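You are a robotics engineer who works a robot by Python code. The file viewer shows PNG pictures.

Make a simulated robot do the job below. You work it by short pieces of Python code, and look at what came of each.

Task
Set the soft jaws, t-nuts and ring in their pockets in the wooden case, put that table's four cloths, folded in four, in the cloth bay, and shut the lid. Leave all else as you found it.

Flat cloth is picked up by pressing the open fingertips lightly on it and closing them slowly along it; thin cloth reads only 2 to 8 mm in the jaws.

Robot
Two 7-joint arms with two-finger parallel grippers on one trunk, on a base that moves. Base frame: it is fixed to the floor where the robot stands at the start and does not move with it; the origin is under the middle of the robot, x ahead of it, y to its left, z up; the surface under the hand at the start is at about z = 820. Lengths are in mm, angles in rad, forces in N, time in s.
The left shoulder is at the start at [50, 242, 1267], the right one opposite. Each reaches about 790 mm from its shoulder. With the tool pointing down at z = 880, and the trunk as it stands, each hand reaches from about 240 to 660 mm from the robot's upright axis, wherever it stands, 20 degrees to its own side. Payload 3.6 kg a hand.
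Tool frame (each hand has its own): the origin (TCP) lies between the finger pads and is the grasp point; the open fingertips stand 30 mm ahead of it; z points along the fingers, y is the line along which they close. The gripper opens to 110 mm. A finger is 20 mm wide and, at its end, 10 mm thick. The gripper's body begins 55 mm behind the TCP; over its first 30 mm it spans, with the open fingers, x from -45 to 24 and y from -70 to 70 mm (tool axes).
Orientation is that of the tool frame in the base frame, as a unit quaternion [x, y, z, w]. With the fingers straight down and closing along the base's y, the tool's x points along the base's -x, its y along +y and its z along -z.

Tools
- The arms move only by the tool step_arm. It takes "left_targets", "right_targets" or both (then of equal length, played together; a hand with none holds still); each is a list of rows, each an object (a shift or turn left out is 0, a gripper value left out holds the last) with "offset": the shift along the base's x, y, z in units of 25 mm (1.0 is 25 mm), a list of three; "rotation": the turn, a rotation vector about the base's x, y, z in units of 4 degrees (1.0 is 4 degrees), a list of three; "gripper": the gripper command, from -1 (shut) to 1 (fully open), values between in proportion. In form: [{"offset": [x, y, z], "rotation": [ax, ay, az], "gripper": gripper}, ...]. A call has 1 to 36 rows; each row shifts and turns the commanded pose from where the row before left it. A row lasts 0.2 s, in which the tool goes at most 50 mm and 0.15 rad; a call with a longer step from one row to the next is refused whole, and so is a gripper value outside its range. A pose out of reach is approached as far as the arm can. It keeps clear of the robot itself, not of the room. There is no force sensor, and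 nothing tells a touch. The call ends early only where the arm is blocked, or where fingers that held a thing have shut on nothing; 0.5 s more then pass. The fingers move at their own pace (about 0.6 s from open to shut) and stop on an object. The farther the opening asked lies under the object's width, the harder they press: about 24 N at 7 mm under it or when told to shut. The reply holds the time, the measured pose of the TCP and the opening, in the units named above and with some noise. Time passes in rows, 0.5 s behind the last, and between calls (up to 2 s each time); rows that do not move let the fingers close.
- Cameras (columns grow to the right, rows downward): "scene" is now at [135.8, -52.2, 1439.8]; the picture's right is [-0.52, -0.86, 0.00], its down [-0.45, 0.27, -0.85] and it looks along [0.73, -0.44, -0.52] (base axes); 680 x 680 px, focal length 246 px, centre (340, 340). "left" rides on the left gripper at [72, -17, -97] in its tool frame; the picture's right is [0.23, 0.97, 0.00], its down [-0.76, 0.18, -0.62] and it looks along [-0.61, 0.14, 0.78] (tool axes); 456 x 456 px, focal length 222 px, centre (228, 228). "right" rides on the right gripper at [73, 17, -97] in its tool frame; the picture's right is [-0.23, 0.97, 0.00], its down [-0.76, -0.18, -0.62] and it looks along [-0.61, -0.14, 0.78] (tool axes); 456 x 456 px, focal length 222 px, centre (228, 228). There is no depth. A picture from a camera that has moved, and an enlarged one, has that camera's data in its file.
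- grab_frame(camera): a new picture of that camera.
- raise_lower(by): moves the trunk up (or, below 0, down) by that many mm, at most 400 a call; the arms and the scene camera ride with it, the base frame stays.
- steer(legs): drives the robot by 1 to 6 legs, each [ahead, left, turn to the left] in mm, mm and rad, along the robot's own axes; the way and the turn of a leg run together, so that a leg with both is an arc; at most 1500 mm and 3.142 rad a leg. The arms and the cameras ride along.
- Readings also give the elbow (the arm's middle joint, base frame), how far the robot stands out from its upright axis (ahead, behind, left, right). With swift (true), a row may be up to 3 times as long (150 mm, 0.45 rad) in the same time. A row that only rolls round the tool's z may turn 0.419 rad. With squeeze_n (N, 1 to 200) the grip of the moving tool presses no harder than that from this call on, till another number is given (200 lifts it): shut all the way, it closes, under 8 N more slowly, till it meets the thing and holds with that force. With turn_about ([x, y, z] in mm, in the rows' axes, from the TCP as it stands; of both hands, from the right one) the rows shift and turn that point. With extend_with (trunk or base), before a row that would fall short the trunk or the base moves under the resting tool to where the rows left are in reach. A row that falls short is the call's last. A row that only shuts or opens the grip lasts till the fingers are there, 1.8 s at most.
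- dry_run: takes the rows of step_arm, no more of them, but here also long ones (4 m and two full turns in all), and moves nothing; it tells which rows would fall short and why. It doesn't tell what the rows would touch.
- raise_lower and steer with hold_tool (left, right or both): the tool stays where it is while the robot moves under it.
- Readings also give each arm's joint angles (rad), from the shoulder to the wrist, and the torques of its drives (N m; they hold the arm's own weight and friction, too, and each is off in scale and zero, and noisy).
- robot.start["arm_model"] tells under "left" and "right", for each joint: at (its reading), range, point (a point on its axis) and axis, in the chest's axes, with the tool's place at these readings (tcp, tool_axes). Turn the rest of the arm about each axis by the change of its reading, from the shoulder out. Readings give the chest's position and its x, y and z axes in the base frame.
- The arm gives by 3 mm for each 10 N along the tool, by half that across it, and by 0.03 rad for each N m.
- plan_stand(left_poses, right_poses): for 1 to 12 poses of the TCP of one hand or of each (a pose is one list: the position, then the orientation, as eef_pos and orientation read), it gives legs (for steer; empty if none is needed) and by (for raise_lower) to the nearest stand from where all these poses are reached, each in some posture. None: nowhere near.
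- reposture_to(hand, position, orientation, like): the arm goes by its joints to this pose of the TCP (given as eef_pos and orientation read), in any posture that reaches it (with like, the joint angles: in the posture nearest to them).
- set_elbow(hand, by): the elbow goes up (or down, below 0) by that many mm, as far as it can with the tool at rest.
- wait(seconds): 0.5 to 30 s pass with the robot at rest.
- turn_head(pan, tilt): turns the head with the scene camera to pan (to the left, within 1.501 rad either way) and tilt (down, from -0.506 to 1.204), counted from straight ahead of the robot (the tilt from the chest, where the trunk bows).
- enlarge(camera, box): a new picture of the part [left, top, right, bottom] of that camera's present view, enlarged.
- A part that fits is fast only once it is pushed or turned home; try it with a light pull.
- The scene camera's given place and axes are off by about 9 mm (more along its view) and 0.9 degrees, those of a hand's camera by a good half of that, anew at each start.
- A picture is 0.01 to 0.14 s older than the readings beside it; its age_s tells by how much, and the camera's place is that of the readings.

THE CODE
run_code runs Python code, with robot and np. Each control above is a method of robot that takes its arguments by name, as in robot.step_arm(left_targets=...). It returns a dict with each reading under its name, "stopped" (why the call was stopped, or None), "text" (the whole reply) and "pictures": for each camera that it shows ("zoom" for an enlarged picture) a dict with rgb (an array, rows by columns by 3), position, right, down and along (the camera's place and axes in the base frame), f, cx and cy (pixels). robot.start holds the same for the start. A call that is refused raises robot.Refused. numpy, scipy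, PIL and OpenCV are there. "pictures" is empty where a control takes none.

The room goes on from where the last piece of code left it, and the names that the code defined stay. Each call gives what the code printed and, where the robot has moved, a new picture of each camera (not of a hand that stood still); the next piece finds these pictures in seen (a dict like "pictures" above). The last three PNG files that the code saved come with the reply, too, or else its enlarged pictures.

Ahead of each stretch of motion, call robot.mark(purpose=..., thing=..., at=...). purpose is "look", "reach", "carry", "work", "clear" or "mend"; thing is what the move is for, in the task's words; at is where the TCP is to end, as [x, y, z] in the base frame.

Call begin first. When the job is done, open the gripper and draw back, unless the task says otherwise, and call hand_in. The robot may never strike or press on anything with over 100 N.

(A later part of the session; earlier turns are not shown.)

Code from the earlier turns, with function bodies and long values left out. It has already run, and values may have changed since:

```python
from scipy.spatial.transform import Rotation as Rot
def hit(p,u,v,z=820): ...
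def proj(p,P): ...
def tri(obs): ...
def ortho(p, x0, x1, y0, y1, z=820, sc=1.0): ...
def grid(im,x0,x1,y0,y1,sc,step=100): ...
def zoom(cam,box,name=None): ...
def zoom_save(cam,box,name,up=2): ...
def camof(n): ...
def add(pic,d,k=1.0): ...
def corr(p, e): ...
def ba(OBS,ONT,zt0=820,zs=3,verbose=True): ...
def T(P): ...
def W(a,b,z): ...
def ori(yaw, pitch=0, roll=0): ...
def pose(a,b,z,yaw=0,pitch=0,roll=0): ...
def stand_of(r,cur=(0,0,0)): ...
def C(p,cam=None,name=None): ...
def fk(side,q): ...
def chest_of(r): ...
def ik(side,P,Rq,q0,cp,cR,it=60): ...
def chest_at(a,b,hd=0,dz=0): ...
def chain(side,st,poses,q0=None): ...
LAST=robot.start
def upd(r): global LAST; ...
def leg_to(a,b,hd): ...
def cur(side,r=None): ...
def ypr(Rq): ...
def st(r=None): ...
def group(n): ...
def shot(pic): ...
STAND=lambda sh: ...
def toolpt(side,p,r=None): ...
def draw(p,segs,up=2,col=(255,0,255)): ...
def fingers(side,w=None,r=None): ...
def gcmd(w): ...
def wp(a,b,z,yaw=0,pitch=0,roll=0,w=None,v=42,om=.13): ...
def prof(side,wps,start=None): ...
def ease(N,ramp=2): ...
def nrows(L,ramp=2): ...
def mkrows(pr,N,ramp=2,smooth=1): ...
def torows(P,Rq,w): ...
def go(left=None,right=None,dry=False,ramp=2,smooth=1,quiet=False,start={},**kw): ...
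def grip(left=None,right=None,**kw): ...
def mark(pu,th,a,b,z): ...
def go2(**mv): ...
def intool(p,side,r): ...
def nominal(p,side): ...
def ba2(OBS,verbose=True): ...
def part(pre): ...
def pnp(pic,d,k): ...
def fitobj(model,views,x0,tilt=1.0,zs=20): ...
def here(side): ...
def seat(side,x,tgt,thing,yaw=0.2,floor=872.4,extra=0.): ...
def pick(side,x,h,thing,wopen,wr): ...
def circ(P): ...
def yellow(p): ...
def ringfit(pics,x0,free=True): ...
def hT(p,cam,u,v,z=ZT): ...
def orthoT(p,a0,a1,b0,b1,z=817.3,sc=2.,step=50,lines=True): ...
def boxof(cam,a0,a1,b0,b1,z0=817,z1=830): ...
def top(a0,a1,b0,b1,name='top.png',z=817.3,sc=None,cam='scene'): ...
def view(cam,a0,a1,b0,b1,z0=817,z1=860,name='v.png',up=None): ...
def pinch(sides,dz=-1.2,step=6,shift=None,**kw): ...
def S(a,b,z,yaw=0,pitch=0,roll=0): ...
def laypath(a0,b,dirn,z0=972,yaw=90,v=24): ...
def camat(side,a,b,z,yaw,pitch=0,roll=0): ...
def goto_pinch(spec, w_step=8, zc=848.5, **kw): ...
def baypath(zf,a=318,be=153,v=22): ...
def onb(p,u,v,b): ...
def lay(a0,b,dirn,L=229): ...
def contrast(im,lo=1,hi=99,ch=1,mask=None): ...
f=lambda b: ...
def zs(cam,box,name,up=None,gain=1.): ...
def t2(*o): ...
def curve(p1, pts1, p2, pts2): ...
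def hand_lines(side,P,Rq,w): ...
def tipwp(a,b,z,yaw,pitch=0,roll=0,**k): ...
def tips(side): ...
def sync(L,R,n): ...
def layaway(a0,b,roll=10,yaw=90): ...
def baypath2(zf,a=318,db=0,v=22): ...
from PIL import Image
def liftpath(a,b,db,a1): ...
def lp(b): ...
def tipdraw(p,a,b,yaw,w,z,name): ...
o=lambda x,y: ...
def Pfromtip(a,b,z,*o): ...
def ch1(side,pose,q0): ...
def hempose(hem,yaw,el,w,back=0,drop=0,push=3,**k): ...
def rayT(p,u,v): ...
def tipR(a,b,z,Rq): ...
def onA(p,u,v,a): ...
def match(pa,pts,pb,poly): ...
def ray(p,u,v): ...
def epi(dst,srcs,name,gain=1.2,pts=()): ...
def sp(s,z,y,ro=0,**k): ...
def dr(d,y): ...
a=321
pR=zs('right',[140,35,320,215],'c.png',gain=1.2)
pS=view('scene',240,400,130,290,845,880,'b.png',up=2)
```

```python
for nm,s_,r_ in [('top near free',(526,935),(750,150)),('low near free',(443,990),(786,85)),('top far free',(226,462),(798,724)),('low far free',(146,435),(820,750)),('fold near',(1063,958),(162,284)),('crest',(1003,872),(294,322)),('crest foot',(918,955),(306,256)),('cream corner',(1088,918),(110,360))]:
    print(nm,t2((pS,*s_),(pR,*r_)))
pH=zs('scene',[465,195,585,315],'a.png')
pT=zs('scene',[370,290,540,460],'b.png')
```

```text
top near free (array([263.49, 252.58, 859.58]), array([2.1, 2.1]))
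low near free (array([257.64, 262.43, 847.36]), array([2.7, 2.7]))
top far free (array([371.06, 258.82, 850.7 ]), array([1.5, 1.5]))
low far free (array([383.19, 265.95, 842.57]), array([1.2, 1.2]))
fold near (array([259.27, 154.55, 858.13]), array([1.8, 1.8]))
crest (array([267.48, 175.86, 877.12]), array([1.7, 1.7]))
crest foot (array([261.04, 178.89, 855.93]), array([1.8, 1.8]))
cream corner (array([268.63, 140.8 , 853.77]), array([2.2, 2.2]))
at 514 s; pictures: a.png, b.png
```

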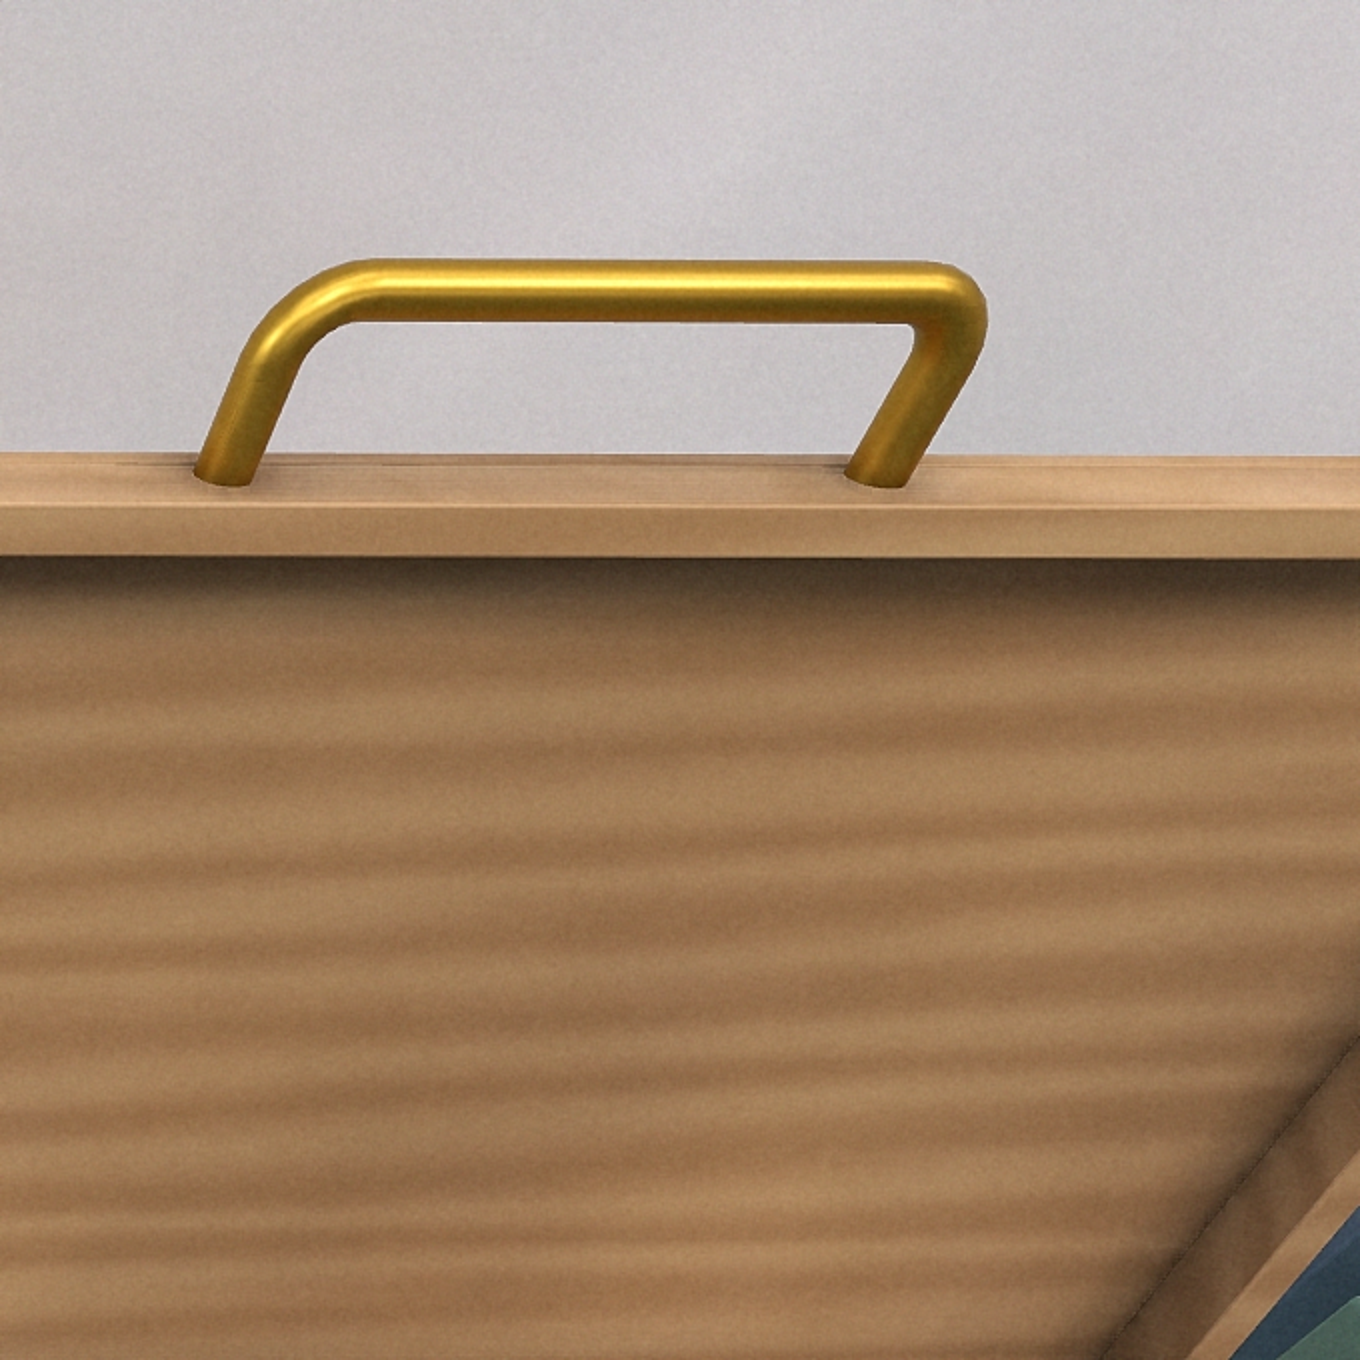

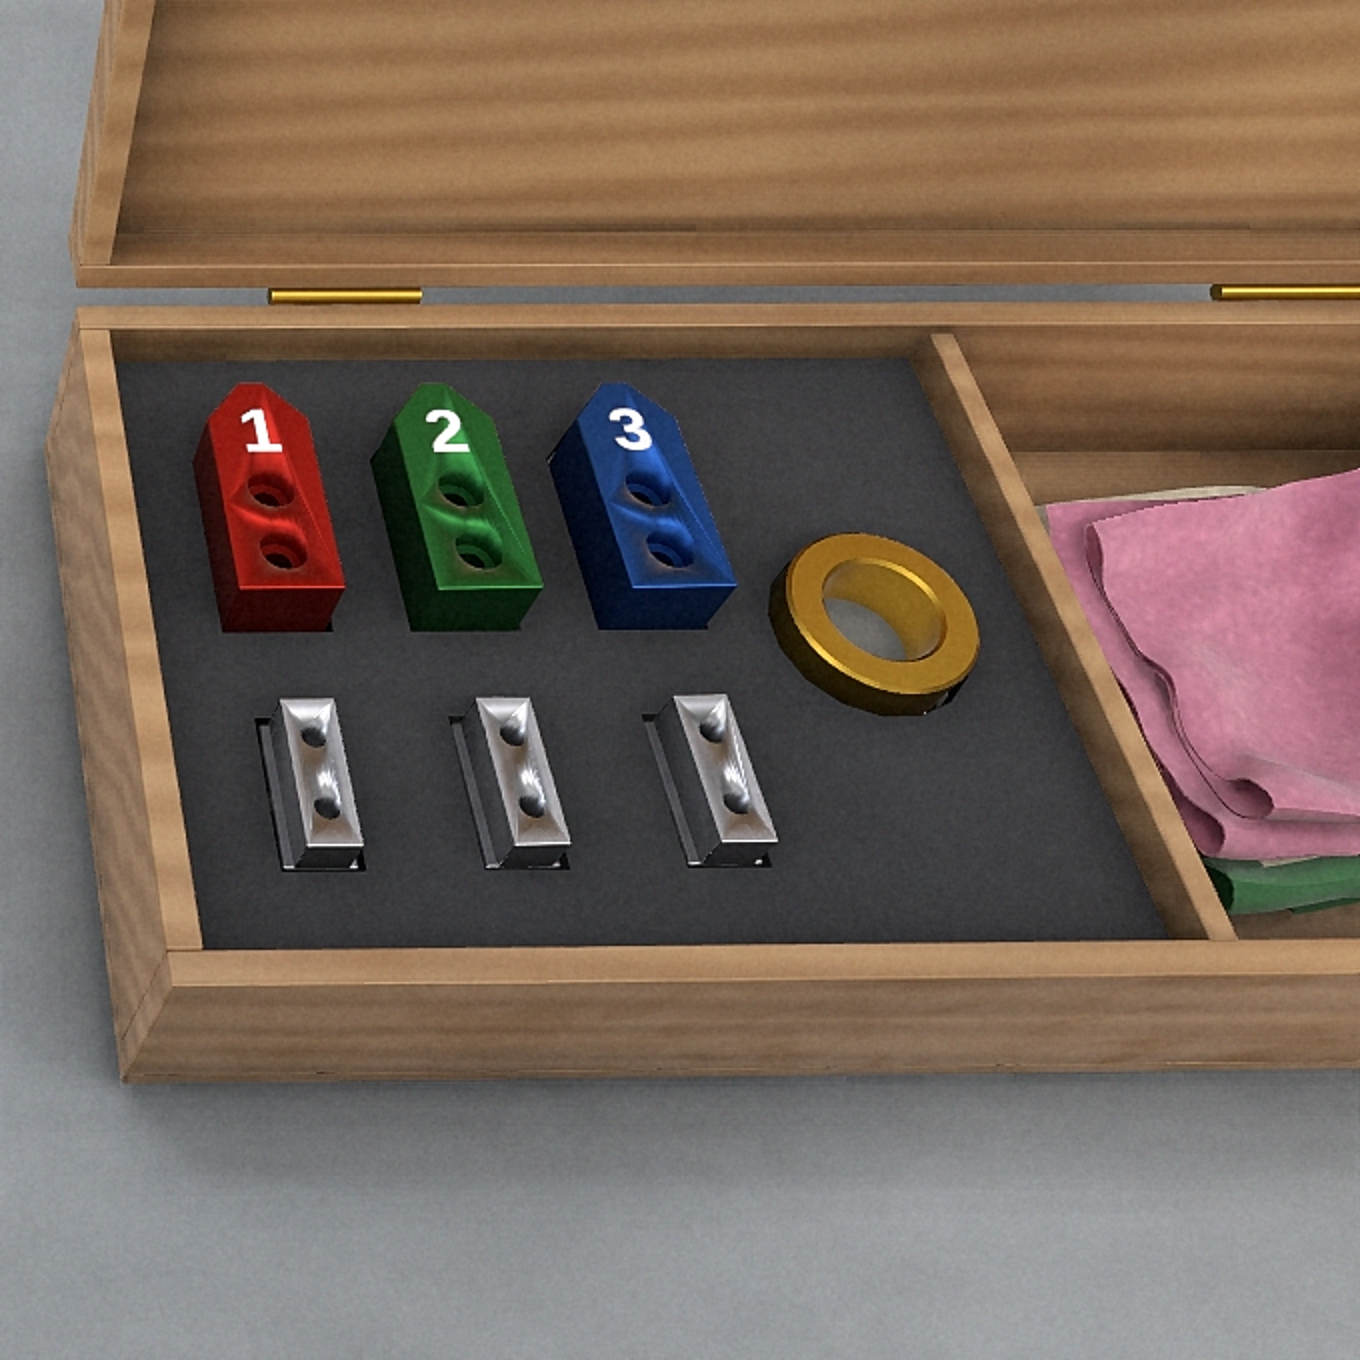

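```python
print('bar at a=487',onA(pH,640,291,487),'feet',onA(pH,225,472,487),onA(pH,877,474,487))
print('hinge at z902',T(hit(pT,345/2,296/2,902)),T(hit(pT,1290/2,292/2,902)))
print('rim back',T(hit(pT,500/2,306/2,899)),'front',T(hit(pT,600/2,982/2,899)),T(hit(pT,172/2,987/2,899)))
stn=(-127.1,716.9,0.2,0)
bax=W(0,1,0)-W(0,0,0)
def lidR(tau,pi): return Rot.from_rotvec(-bax*np.radians(tau))*ori(90,pi,0)
print('dir',np.round(T(W(0,0,0)+lidR(30,25).apply([0,0,1])*100)))
def chainR(side,st_,poses,q0):
    c,Rc=chest_at(*st_);q=np.array(q0);p,Rm,_,_=fk(side,q);p=c+Rc@p;Rq=Rot.from_matrix(Rc@Rm)
    for P,R2 in poses:
        rv=(R2*Rq.inv()).as_rotvec()
        for f in np.linspace(.1,1,10): q,e,er=ik(side,p+(P-p)*f,Rot.from_rotvec(rv*f)*Rq,q,c,Rc,20)
        p,Rq=P,R2;print(np.round(T(P)),np.round(q,2).tolist(),round(e,1),round(er,3),'elbow',np.round(T(c+Rc@fk(side,q)[2][3])))
def arc(phi,tau,pi,b=352,back=14,H=(432,902),Rr=269):
    Rq=lidR(tau,pi);return (W(H[0]-Rr*np.cos(np.radians(phi)),b,H[1]+Rr*np.sin(np.radians(phi)))-Rq.apply([0,0,back]),Rq)
for pi,t0_,t1_ in((30,28,50),(20,28,60),(40,25,45)):
    print(pi,t0_,t1_)
    ps_=[S(330,250,1100,45,10,-8),arc(102,t0_,pi,back=60),arc(102,t0_,pi)]+[arc(f,t0_+(t1_-t0_)*(102-f)/99,pi) for f in(80,60,40,20,3)]+[arc(3,t1_,pi,back=70)]
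    chainR('right',stn,ps_,LAST['right_joint angles'])
```

```text
bar at a=487 [ 487.  360. 1164.] feet [ 487.  415. 1130.] [ 487.  295. 1130.]
hinge at z902 [431.75 517.27 902.  ] [432.01 195.7  902.  ]
rim back [429.62 464.47 899.  ] front [198.62 492.2  899.  ] [198.41 607.07 899.  ]
dir [ 45.  42. -78.]
30 28 50
[ 330.  250. 1100.] [0.75, 1.21, -0.37, 1.74, 2.02, -2.13, 0.26] 0.0 0.0 elbow [  21.  188. 1189.]
[ 464.  322. 1211.] [1.22, 0.72, -0.22, 1.17, 2.06, -2.26, -0.75] 0.0 0.0 elbow [ 153.  276. 1191.]
[ 482.  345. 1176.] [1.16, 0.64, -0.19, 1.16, 1.93, -2.16, -0.83] 0.0 0.0 elbow [ 161.  294. 1172.]
[ 379.  345. 1177.] [0.74, 0.87, 0.01, 1.74, 2.11, -2.08, -0.66] 0.0 0.0 elbow [  70.  237. 1126.]
[ 290.  345. 1145.] [0.24, 0.84, 0.44, 2.1, 2.14, -2.03, -0.69] 0.0 0.0 elbow [ -19.  234. 1076.]
[ 218.  345. 1084.] [-0.09, 0.54, 0.75, 2.31, 2.12, -2.09, -0.89] 0.0 0.0 elbow [ -99.  298. 1010.]
[ 170.  345. 1002.] [-0.21, 0.16, 0.9, 2.3, 2.05, -2.16, -1.28] 0.2 0.0 elbow [-146.  404.  970.]
[154. 345. 924.] [-0.16, -0.09, 0.99, 2.12, 1.95, -2.2, -1.68] 0.3 0.0 elbow [-137.  478.  960.]
[117. 317. 955.] [-0.29, 0.03, 1.07, 2.16, 2.15, -2.19, -1.61] 0.1 0.0 elbow [-176.  441.  972.]
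20 28 60
[ 330.  250. 1100.] [0.75, 1.21, -0.37, 1.74, 2.02, -2.13, 0.26] 0.0 0.0 elbow [  21.  188. 1189.]
[ 461.  331. 1215.] [1.21, 0.72, -0.28, 1.32, 1.95, -2.28, -0.62] 0.0 0.0 elbow [ 153.  276. 1190.]
[ 482.  347. 1177.] [1.15, 0.64, -0.25, 1.28, 1.8, -2.18, -0.72] 0.0 0.0 elbow [ 160.  295. 1169.]
[ 378.  347. 1178.] [0.73, 0.88, -0.02, 1.87, 1.95, -2.08, -0.57] 0.0 0.0 elbow [  68.  236. 1127.]
[ 289.  347. 1145.] [0.21, 0.82, 0.45, 2.25, 1.93, -2.02, -0.63] 0.0 0.0 elbow [ -24.  239. 1068.]
[ 216.  347. 1084.] [-0.11, 0.42, 0.77, 2.45, 1.88, -2.04, -0.95] 0.0 0.0 elbow [-109.  330.  992.]
[ 169.  347. 1002.] [-0.21, -0.05, 0.95, 2.41, 1.83, -2.01, -1.54] 0.0 0.0 elbow [-150.  465.  963.]
[152. 347. 923.] [-0.18, -0.26, 1.06, 2.19, 1.8, -1.93, -2.04] 0.2 0.0 elbow [-144.  531.  967.]
[106. 328. 949.] [-0.31, -0.2, 1.14, 2.24, 2.0, -1.95, -1.97] 0.1 0.0 elbow [-185.  510.  976.]
40 25 45
[ 330.  250. 1100.] [0.75, 1.21, -0.37, 1.74, 2.02, -2.13, 0.26] 0.0 0.0 elbow [  21.  188. 1189.]
[ 469.  313. 1207.] [1.3, 0.69, -0.21, 0.91, 2.2, -2.33, -0.83] 0.1 0.0 elbow [ 165.  283. 1210.]
[ 483.  343. 1175.] [1.23, 0.62, -0.19, 0.95, 2.08, -2.23, -0.89] 0.0 0.0 elbow [ 170.  299. 1187.]
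[ 380.  343. 1176.] [0.78, 0.86, 0.01, 1.59, 2.29, -2.12, -0.7] 0.0 0.0 elbow [  78.  240. 1129.]
[ 292.  343. 1144.] [0.28, 0.86, 0.42, 1.96, 2.33, -2.06, -0.74] 0.0 0.0 elbow [ -11.  232. 1081.]
[ 219.  343. 1083.] [-0.06, 0.61, 0.72, 2.16, 2.32, -2.13, -0.88] 0.1 0.001 elbow [ -90.  281. 1022.]
[ 172.  343. 1002.] [-0.2, 0.29, 0.85, 2.16, 2.26, -2.24, -1.18] 0.2 0.0 elbow [-139.  366.  981.]
[156. 343. 924.] [-0.16, 0.06, 0.92, 2.0, 2.15, -2.33, -1.5] 0.3 0.0 elbow [-135.  432.  963.]
[125. 307. 954.] [-0.27, 0.2, 0.99, 2.01, 2.33, -2.31, -1.45] 0.1 0.0 elbow [-166.  390.  980.]
at 514 s; pictures: none, as the robot has not moved
```

```python
def rowsof(ps_,side='right',sub=1):
    P,Rq=cur(side);rows=[]
    for P2,R2 in ps_:
        rows.append(dict(offset=((P2-P)/25).tolist(),rotation=(np.degrees((R2*Rq.inv()).as_rotvec())/4).tolist()));P,Rq=P2,R2
    return rows
for pi,t0_,t1_ in((32,25,42),(25,25,45)):
    ps_=[S(330,250,1100,45,10,-8),arc(102,t0_,pi,back=60),arc(102,t0_,pi)]+[arc(f,t0_+(t1_-t0_)*(102-f)/99,pi) for f in np.linspace(92,3,10)]+[arc(3,t1_,pi,back=70)]
    r=robot.dry_run(right_targets=rowsof(ps_));print(pi,r['text'][:500])
```

```text
32 every row is in reach
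25 every row is in reach
at 514 s; pictures: scene
```

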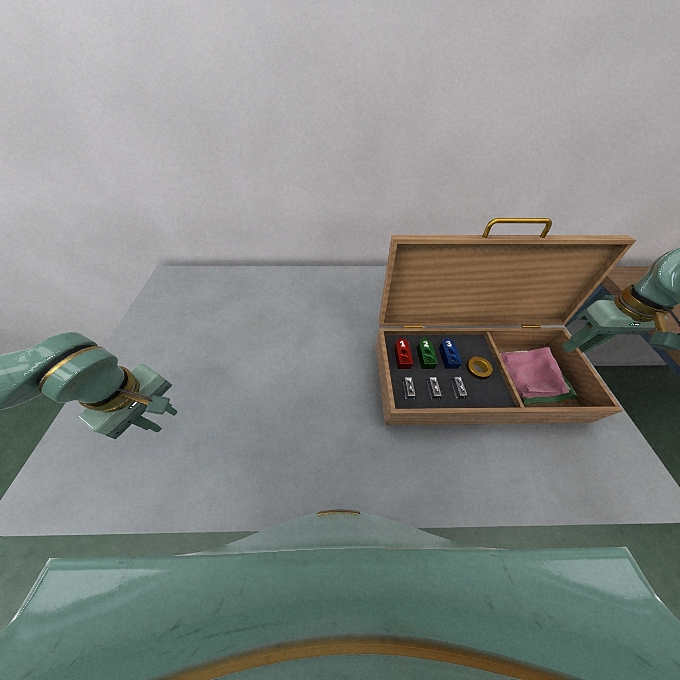

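```python
PI,TA0,TA1=28,25,44
def aw(ps_,**k):
    d=dict(P=ps_[0],R=ps_[1],w=None,v=42,om=.13);d.update(k);return d
pre=arc(101.85,TA0,PI,b=355,back=58,Rr=267.7)
mid=(W(405,305,1200),Rot.from_rotvec(-bax*np.radians(20))*ori(80,24,0))
mark('reach','lid',*T(arc(101.85,TA0,PI,b=355,Rr=267.7)[0]))
r=go2(right=[wp(335,235,1100,40,10,-6,w=30,v=36,om=.14),aw(mid,w=32,v=36,om=.14),aw(pre,w=32,v=22,om=.1)])
pR=zs('right',[128,90,328,290],'c.png',gain=1.1)
pH=zs('scene',[465,160,585,280],'a.png')
```

```text
16 rows
t 518.1 stopped None | base [-127.11  716.94] 0.2 chest z 1268.3
  left [ 188.27 1075.4   935.1 ] ypr [59.99  0.18 -0.18] w 27.5 q [1.44, 1.41, -1.87, 2.23, -2.34, 1.41, -1.59] elb [   2.56 1265.53 1242.  ] tq [9.5, 2.6, 6.5, 3.3, 0.1, -0.1, -0.2]
  right [ 465.4   328.04 1210.  ] ypr [102.52  25.34 -27.7 ] w 30.5 q [1.25, 0.7, -0.25, 1.16, 2.08, -2.33, -0.66] elb [ 161.15  283.77 1196.9 ] tq [14.9, 3.6, 4.2, 4.1, 0.3, 0.5, 0.1]
at 518 s; pictures: scene, right, c.png, a.png
```

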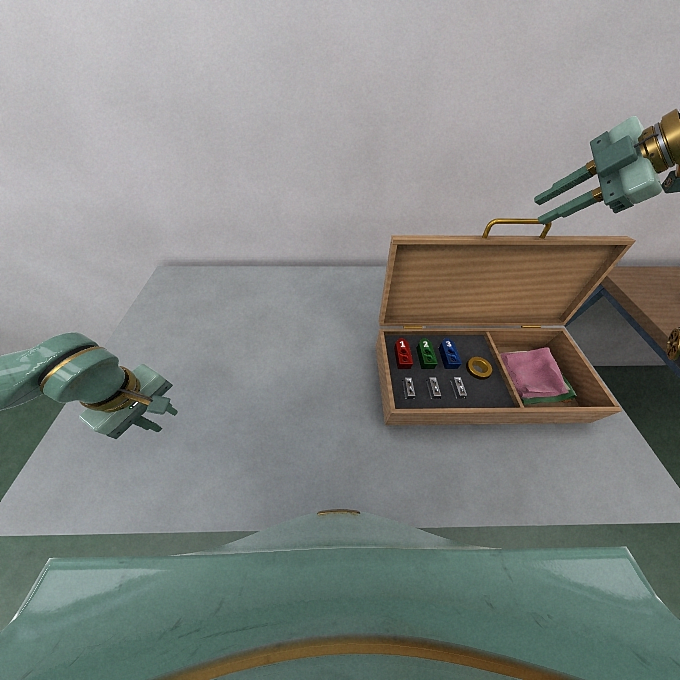

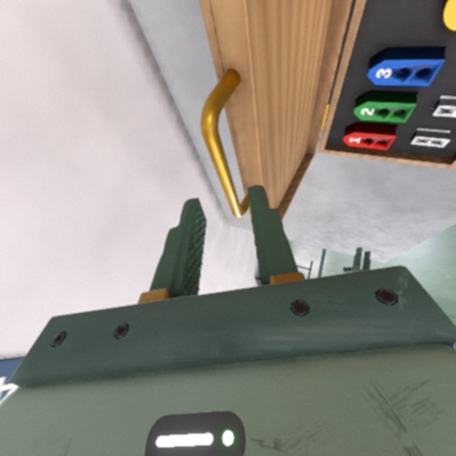

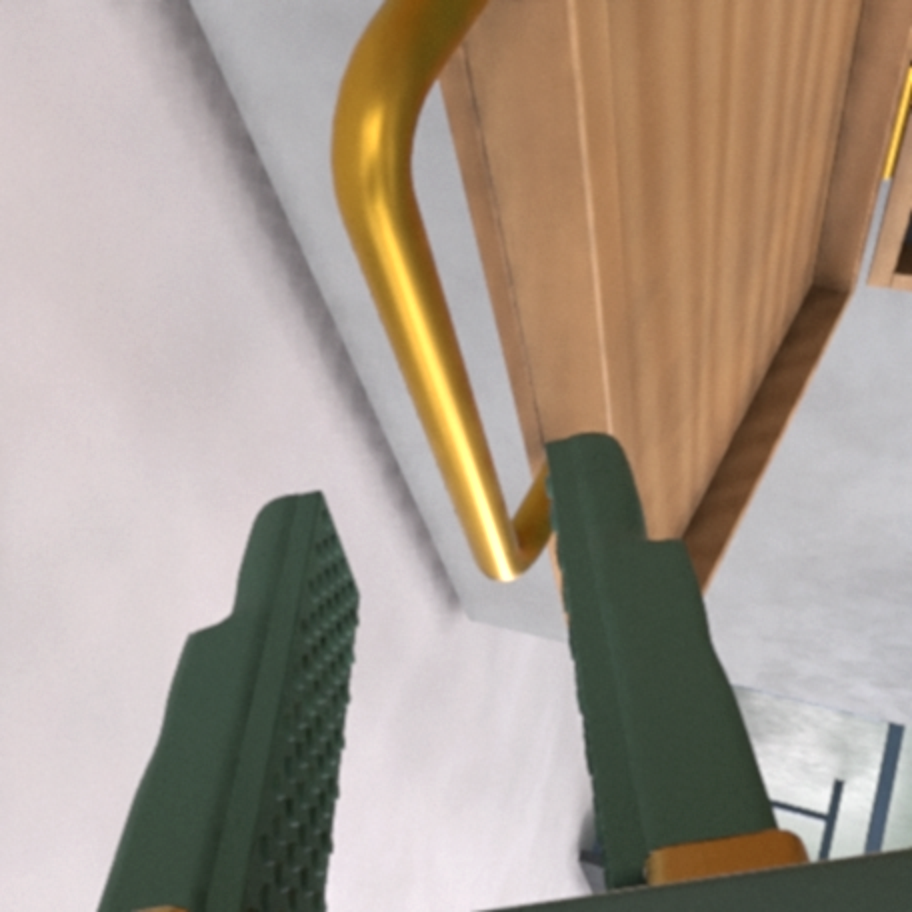

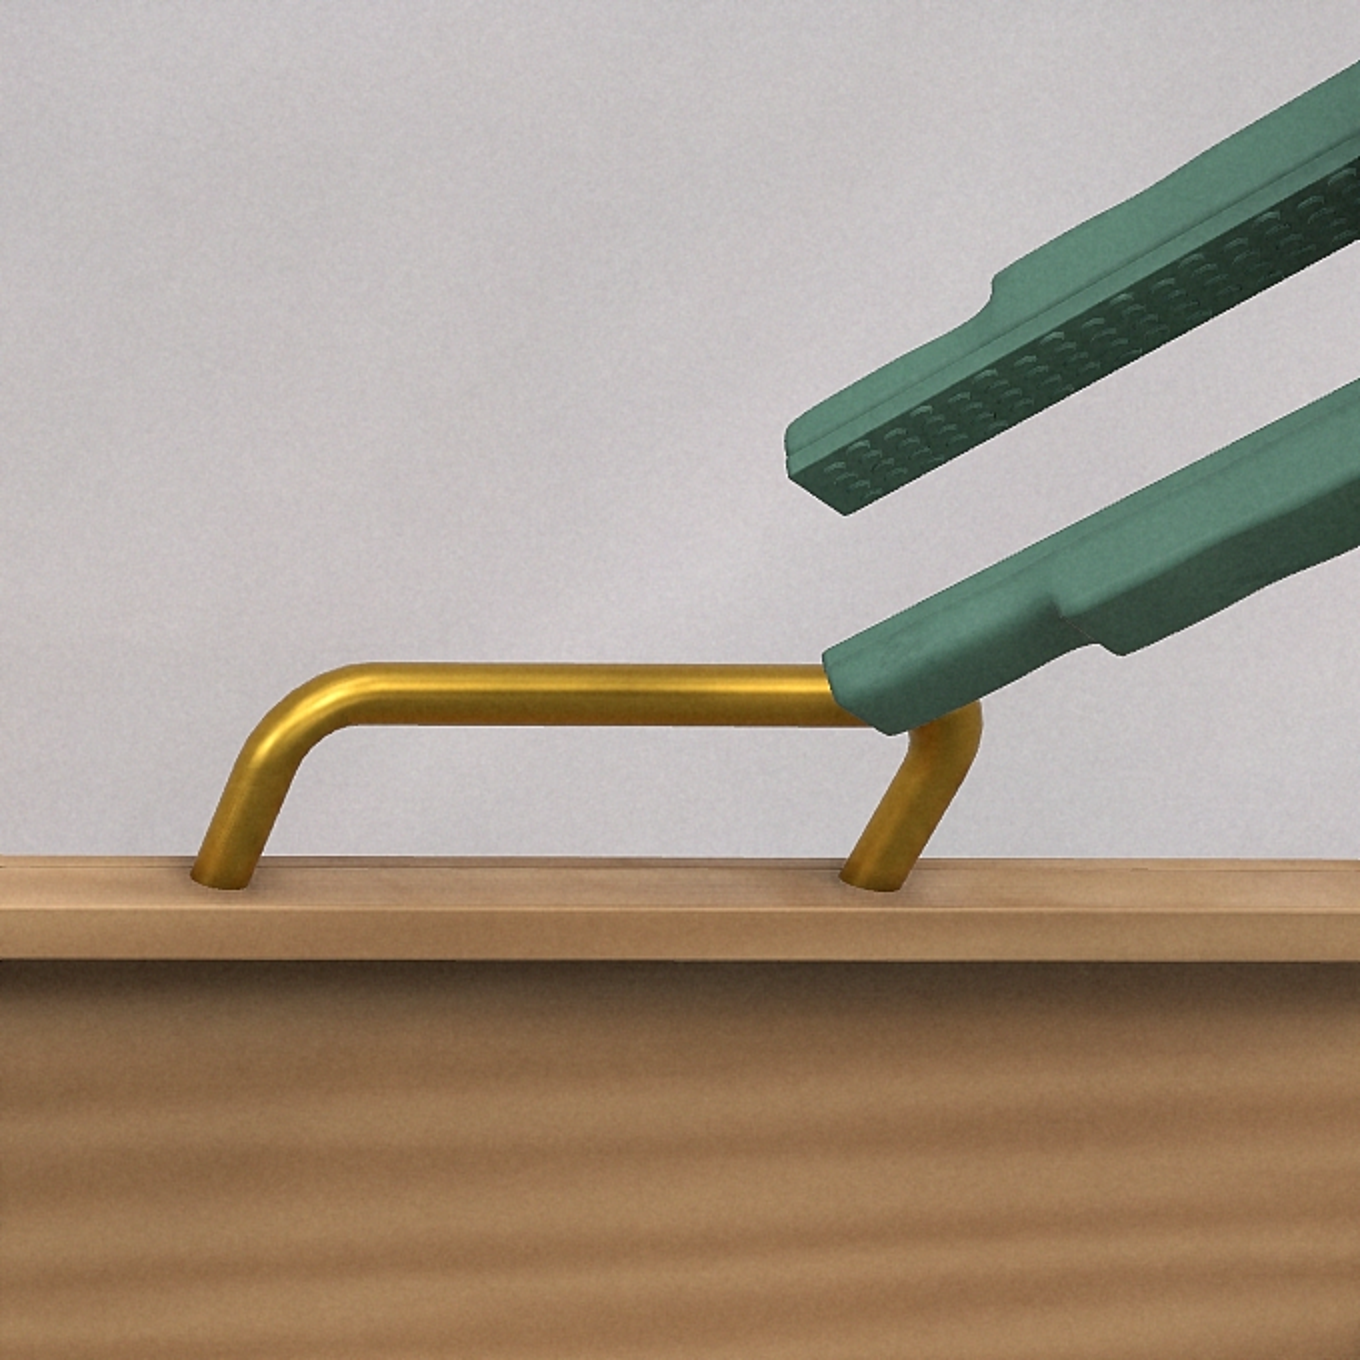

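```python
m=match(pR,[(393,250),(430,355),(465,460),(488,530)],pH,[(300,693),(600,694),(950,697)])
print('lid inner edge');m2=match(pR,[(575,40),(590,220),(605,400)],pH,[(100,908),(1300,911)])
print('lid outer edge');m3=match(pR,[(450,120),(490,290),(525,440)],pH,[(100,856),(1300,859)])
print('finger',t2((pR,320,490),(pH,847,514)),T(toolpt('right',[10,-15.2,30])),t2((pR,359,597),(pH,789,473)),T(toolpt('right',[-10,-15.2,30])))
print('cam',T(pR['position']))
```

```text
(393, 250) [926. 697.] [ 484.2  310.7 1165.4] [0.1 0.1]
(430, 355) [817. 696.] [ 483.6  330.5 1166. ] [0.1 0.1]
(465, 460) [648. 694.] [ 484.3  359.4 1165.6] [0. 0.]
(488, 530) [497. 694.] [ 485.   385.4 1165.2] [0.1 0.1]
lid inner edge
(575, 40) [886. 910.] [ 468.6  304.6 1135.1] [0. 0.]
(590, 220) [721. 910.] [ 468.9  334.4 1135.1] [0.2 0.2]
(605, 400) [431. 909.] [ 471.   384.7 1133.1] [0.4 0.4]
lid outer edge
(450, 120) [721. 858.] [ 490.7  321.8 1131.4] [0.3 0.3]
(490, 290) [514. 857.] [ 491.5  359.5 1130.7] [0.5 0.5]
(525, 440) [266. 856.] [ 490.9  406.6 1131.6] [0.1 0.1]
finger (array([ 495.08,  335.66, 1189.3 ]), array([1.5, 1.5])) [ 492.3  333.3 1188.1] (array([ 491.15,  353.04, 1197.6 ]), array([1.5, 1.5])) [ 488.38  350.95 1196.66]
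cam [ 428.32  215.85 1245.65]
at 518 s; pictures: none, as the robot has not moved
```

```python
HH=(433,900.5);F0,F1=100.8,2.15
def lid(phi,back=14):
    f=(F0-phi)/(F0-F1);return arc(phi,TA0+(TA1-TA0)*f,PI,b=355,back=back,H=HH,Rr=269.3-2.1*f)
print(T(lid(F0)[0]+lid(F0)[1].apply([0,0,14])),T(lid(F1)[0]+lid(F1)[1].apply([0,0,14])))
mark('reach','lid',*T(lid(F0)[0]))
r=go2(right=[aw(lid(F0,34),w=26,v=16),aw(lid(F0),w=24,v=10)],ramp=1)
grip(right=0,squeeze_n=14);st()
pR=zs('right',[128,90,328,290],'c.png',gain=1.1)
pH=zs('scene',[465,160,585,280],'a.png')
```

```text
[ 483.46  355.   1165.03] [165.99 355.   910.52]
5 rows
t 519.7 stopped None | base [-127.11  716.94] 0.2 chest z 1268.3
  left [ 188.21 1075.27  935.2 ] ypr [59.99  0.18 -0.18] w 27.5 q [1.44, 1.41, -1.87, 2.23, -2.34, 1.41, -1.59] elb [   2.56 1265.53 1242.  ] tq [9.3, 2.1, 6.3, 3.1, 0.1, -0.1, -0.3]
  right [ 477.48  348.01 1175.7 ] ypr [102.69  25.35 -28.08] w 23.5 q [1.17, 0.64, -0.22, 1.18, 1.96, -2.23, -0.74] elb [ 163.14  296.77 1174.  ] tq [15.3, 3.7, 3.8, 4.0, 0.3, 0.5, 0.0]
grip 27.5 10.0 None
t 520.7 stopped None | base [-127.11  716.94] 0.2 chest z 1268.3
  left [ 188.18 1075.36  935.1 ] ypr [59.99  0.18 -0.18] w 27.5 q [1.44, 1.41, -1.87, 2.23, -2.34, 1.41, -1.59] elb [   2.56 1265.53 1242.  ] tq [9.4, 2.2, 6.4, 3.3, 0.1, -0.1, -0.3]
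  right [ 477.49  348.23 1176.8 ] ypr [102.69  25.2  -28.25] w 10.0 q [1.17, 0.64, -0.22, 1.18, 1.96, -2.23, -0.74] elb [ 163.57  295.76 1174.  ] tq [14.5, 3.0, 3.4, 3.9, 0.2, 0.1, -0.2]
at 521 s; pictures: scene, right, c.png, a.png
```

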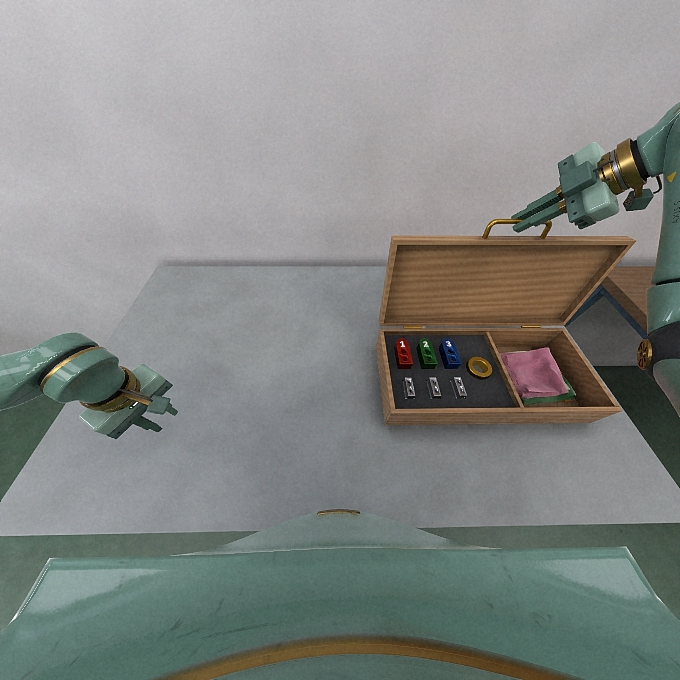

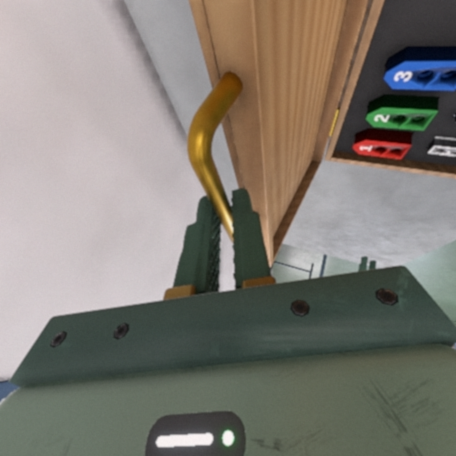

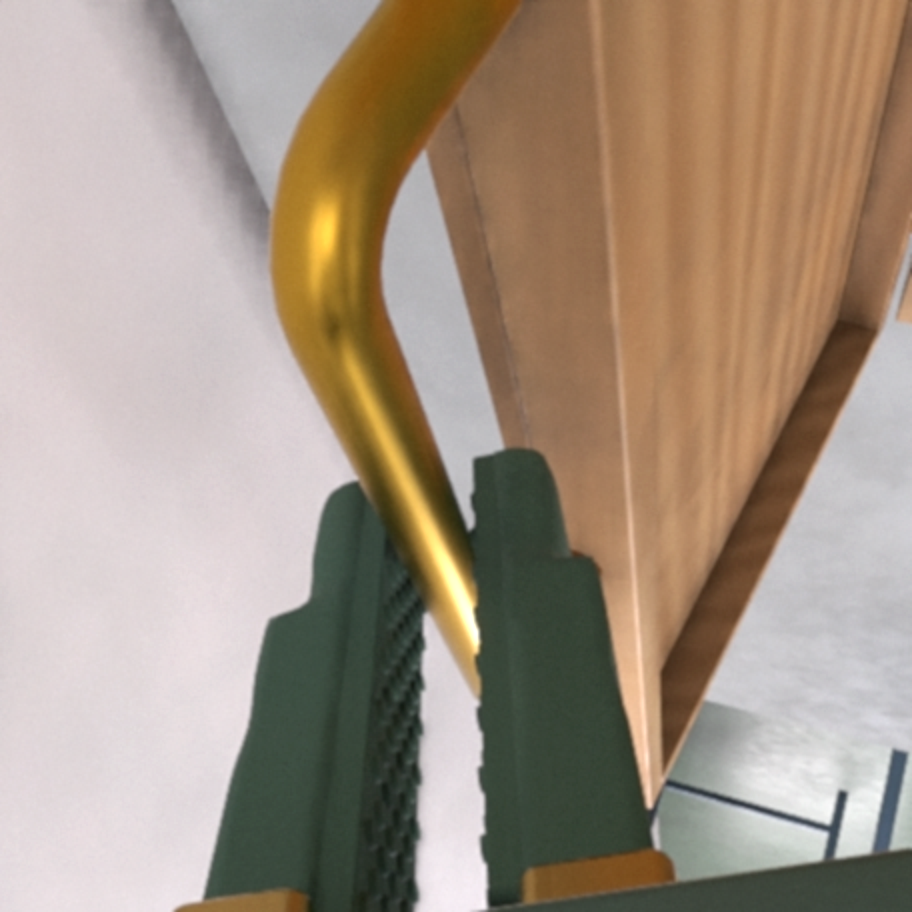

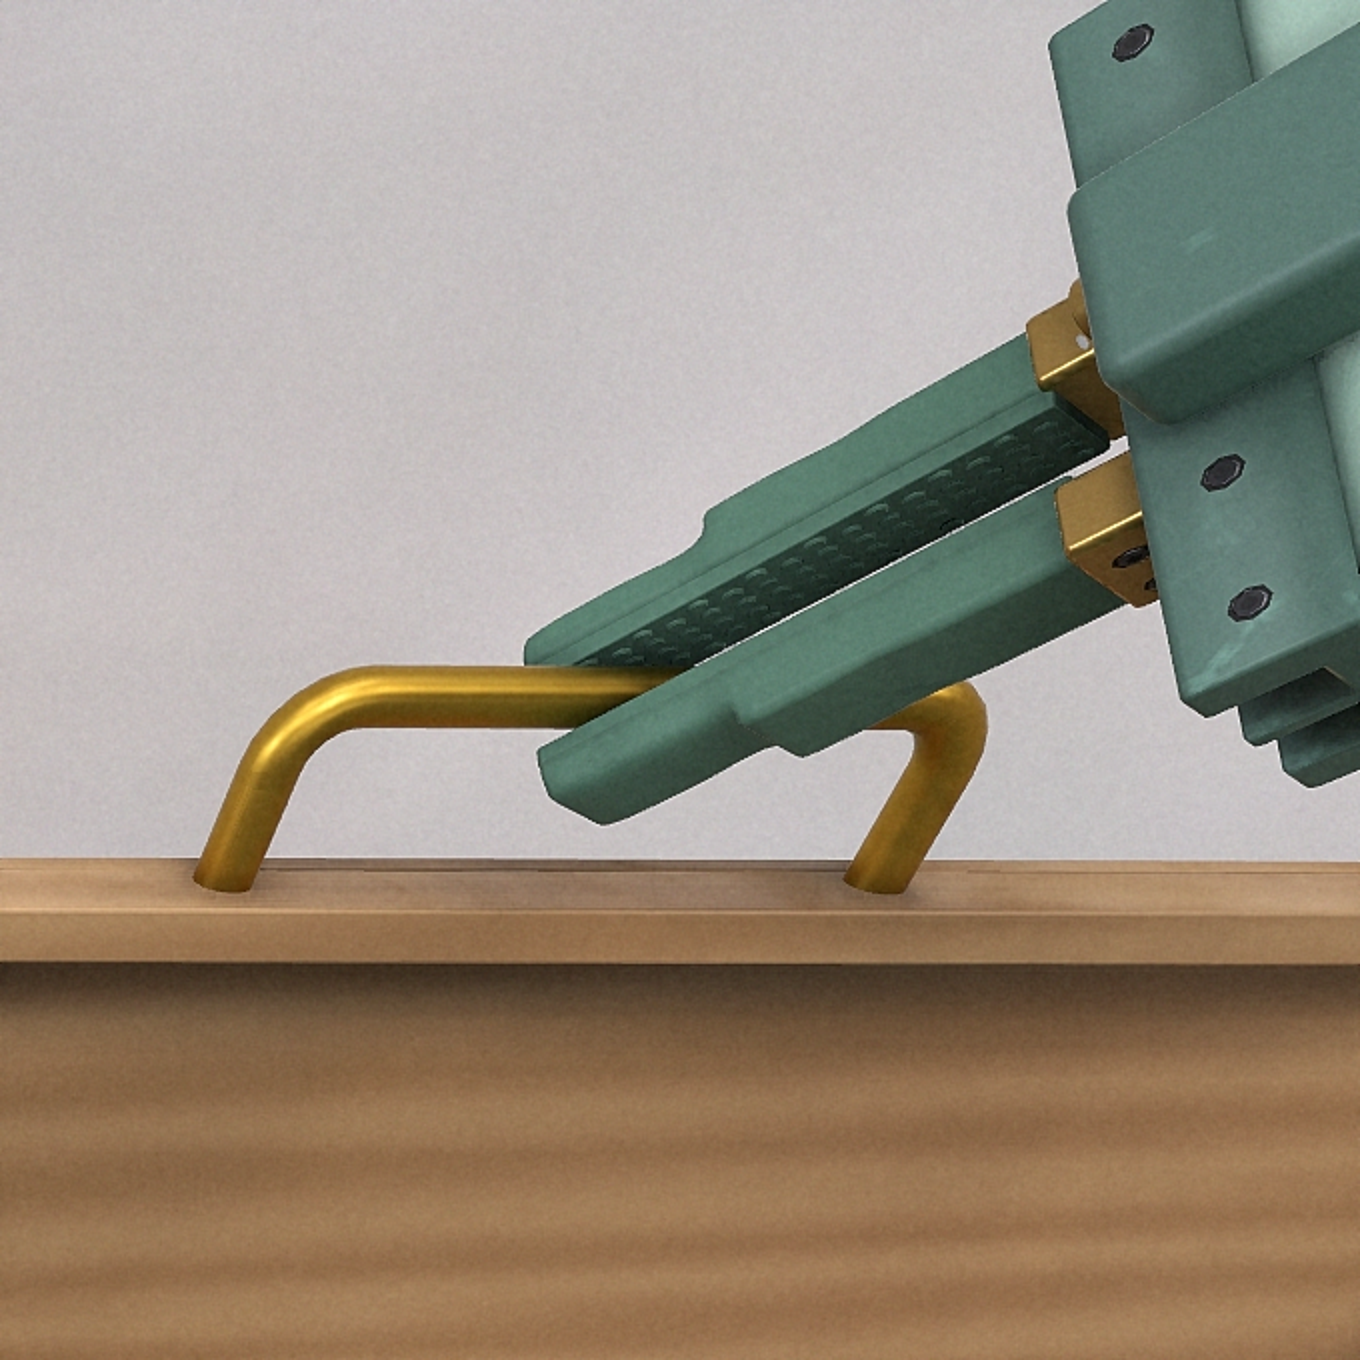

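```python
mark('work','lid',*T(lid(F1)[0]))
ph=np.linspace(F0,11,24)[1:]
r=go2(right=[aw(lid(f),v=20) for f in ph],start={'right':lid(F0)},smooth=0,ramp=3)
pR=zs('right',[68,0,388,320],'c.png',gain=1.1)
pH=zs('scene',[370,250,660,540],'a.png')
print(T(lid(11)[0]))
```

```text
24 rows
t 526.0 stopped None | base [-127.11  716.94] 0.2 chest z 1267.9
  left [ 187.64 1075.35  935.3 ] ypr [59.99  0.18 -0.18] w 27.5 q [1.44, 1.41, -1.87, 2.24, -2.34, 1.41, -1.59] elb [   2.65 1265.56 1241.  ] tq [9.7, 2.6, 6.7, 3.5, 0.1, -0.0, -0.3]
  right [158.47 347.66 960.8 ] ypr [109.34  20.73 -45.4 ] w 10.0 q [-0.17, 0.03, 0.92, 2.26, 2.0, -2.32, -1.3] elb [-134.72  446.58  961.1 ] tq [3.4, 4.0, 0.1, 5.6, 0.8, 1.2, -0.1]
[162.21 348.43 960.66]
at 526 s; pictures: scene, right, c.png, a.png
```

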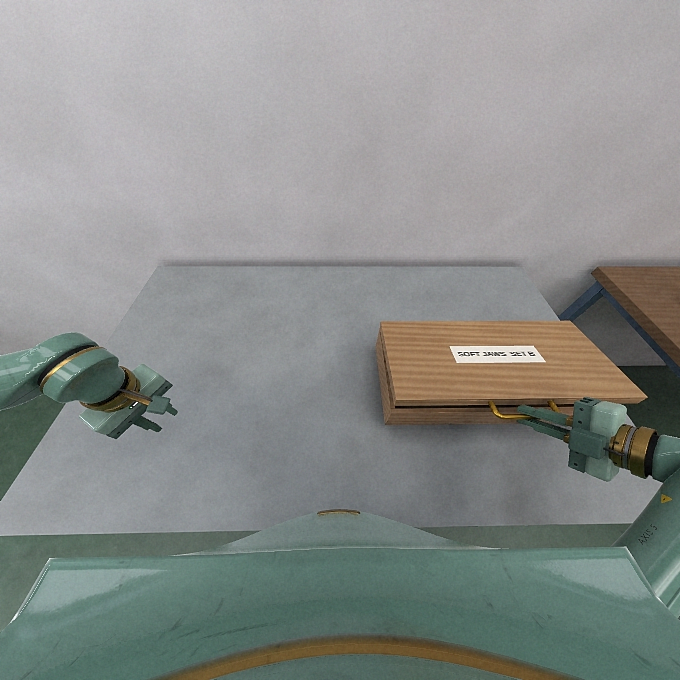

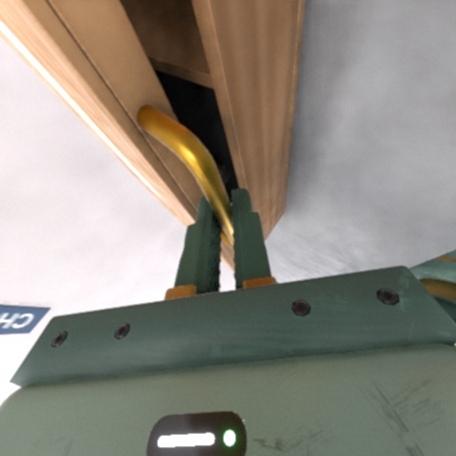

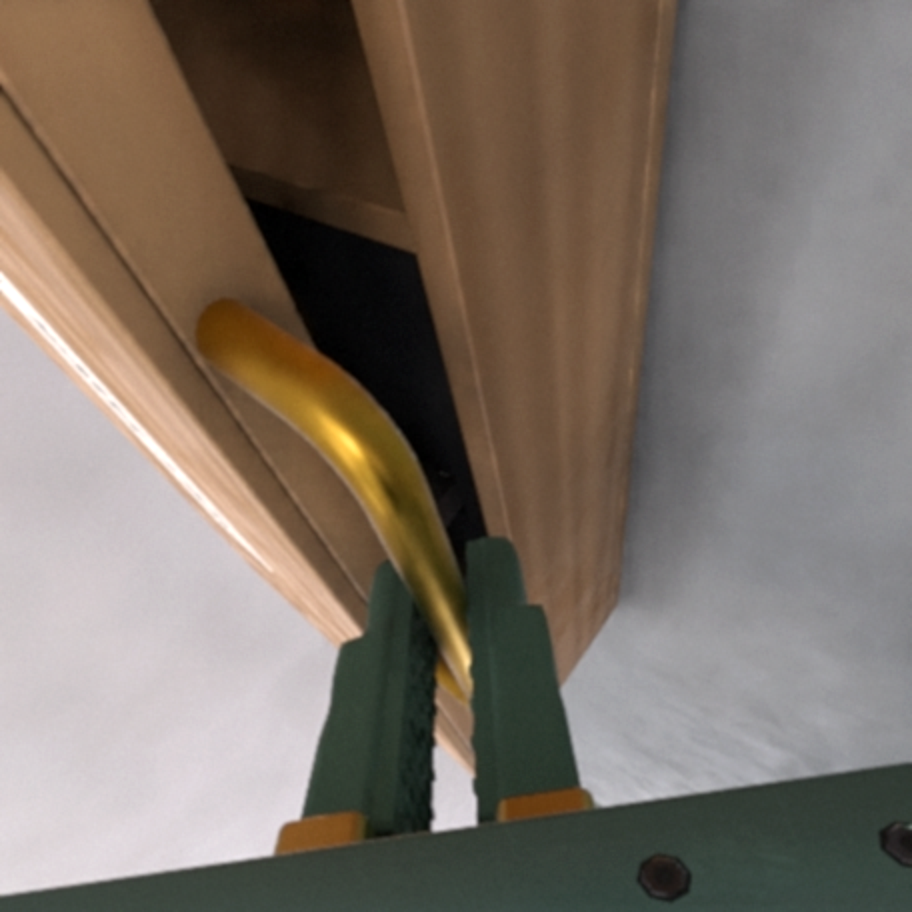

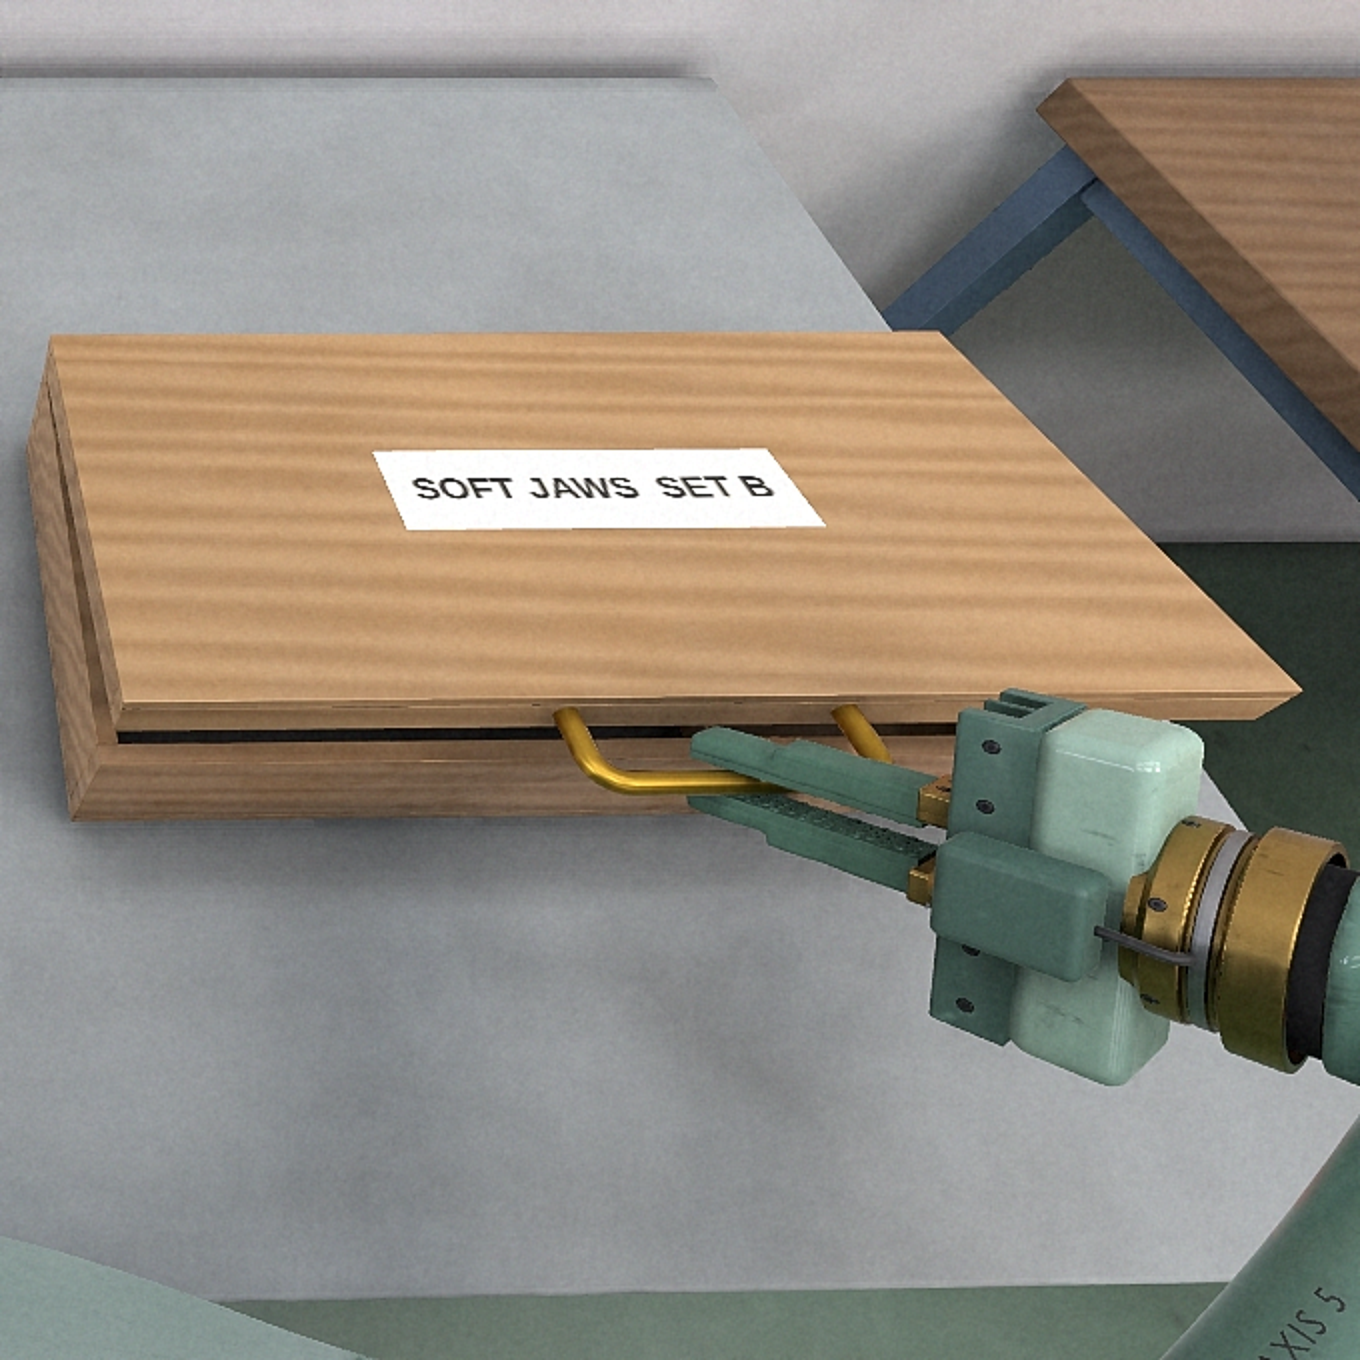

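```python
out=W(-2,0,0)-W(0,0,0)
def lid2(phi,back=14):
    P,Rq=lid(phi,back);return (P+out,Rq)
r=go2(right=[aw(lid2(7),v=10),aw(lid2(4),v=7),aw(lid2(F1-.2),v=4)],start={'right':lid(11)},smooth=0,ramp=1)
print(T(lid2(F1-.2)[0]))
pR=zs('right',[68,0,388,320],'c.png',gain=1.1)
pH=zs('scene',[370,290,550,470],'a.png')
```

```text
8 rows
t 527.8 stopped None | base [-127.2  716.9] 0.2 chest z 1268.1
  left [ 187.56 1076.3   935.  ] ypr [59.99  0.18 -0.18] w 27.5 q [1.44, 1.41, -1.87, 2.23, -2.34, 1.41, -1.59] elb [   2.65 1265.56 1241.  ] tq [8.8, 1.5, 6.2, 2.9, 0.1, -0.1, -0.2]
  right [153.24 348.49 922.  ] ypr [110.31  19.87 -48.04] w 10.0 q [-0.13, -0.09, 0.99, 2.16, 1.92, -2.31, -1.54] elb [-125.35  484.3   958.1 ] tq [0.4, 2.7, 1.1, 3.5, -0.6, -0.3, -0.1]
[155.37 348.43 918.48]
at 528 s; pictures: scene, right, c.png, a.png
```

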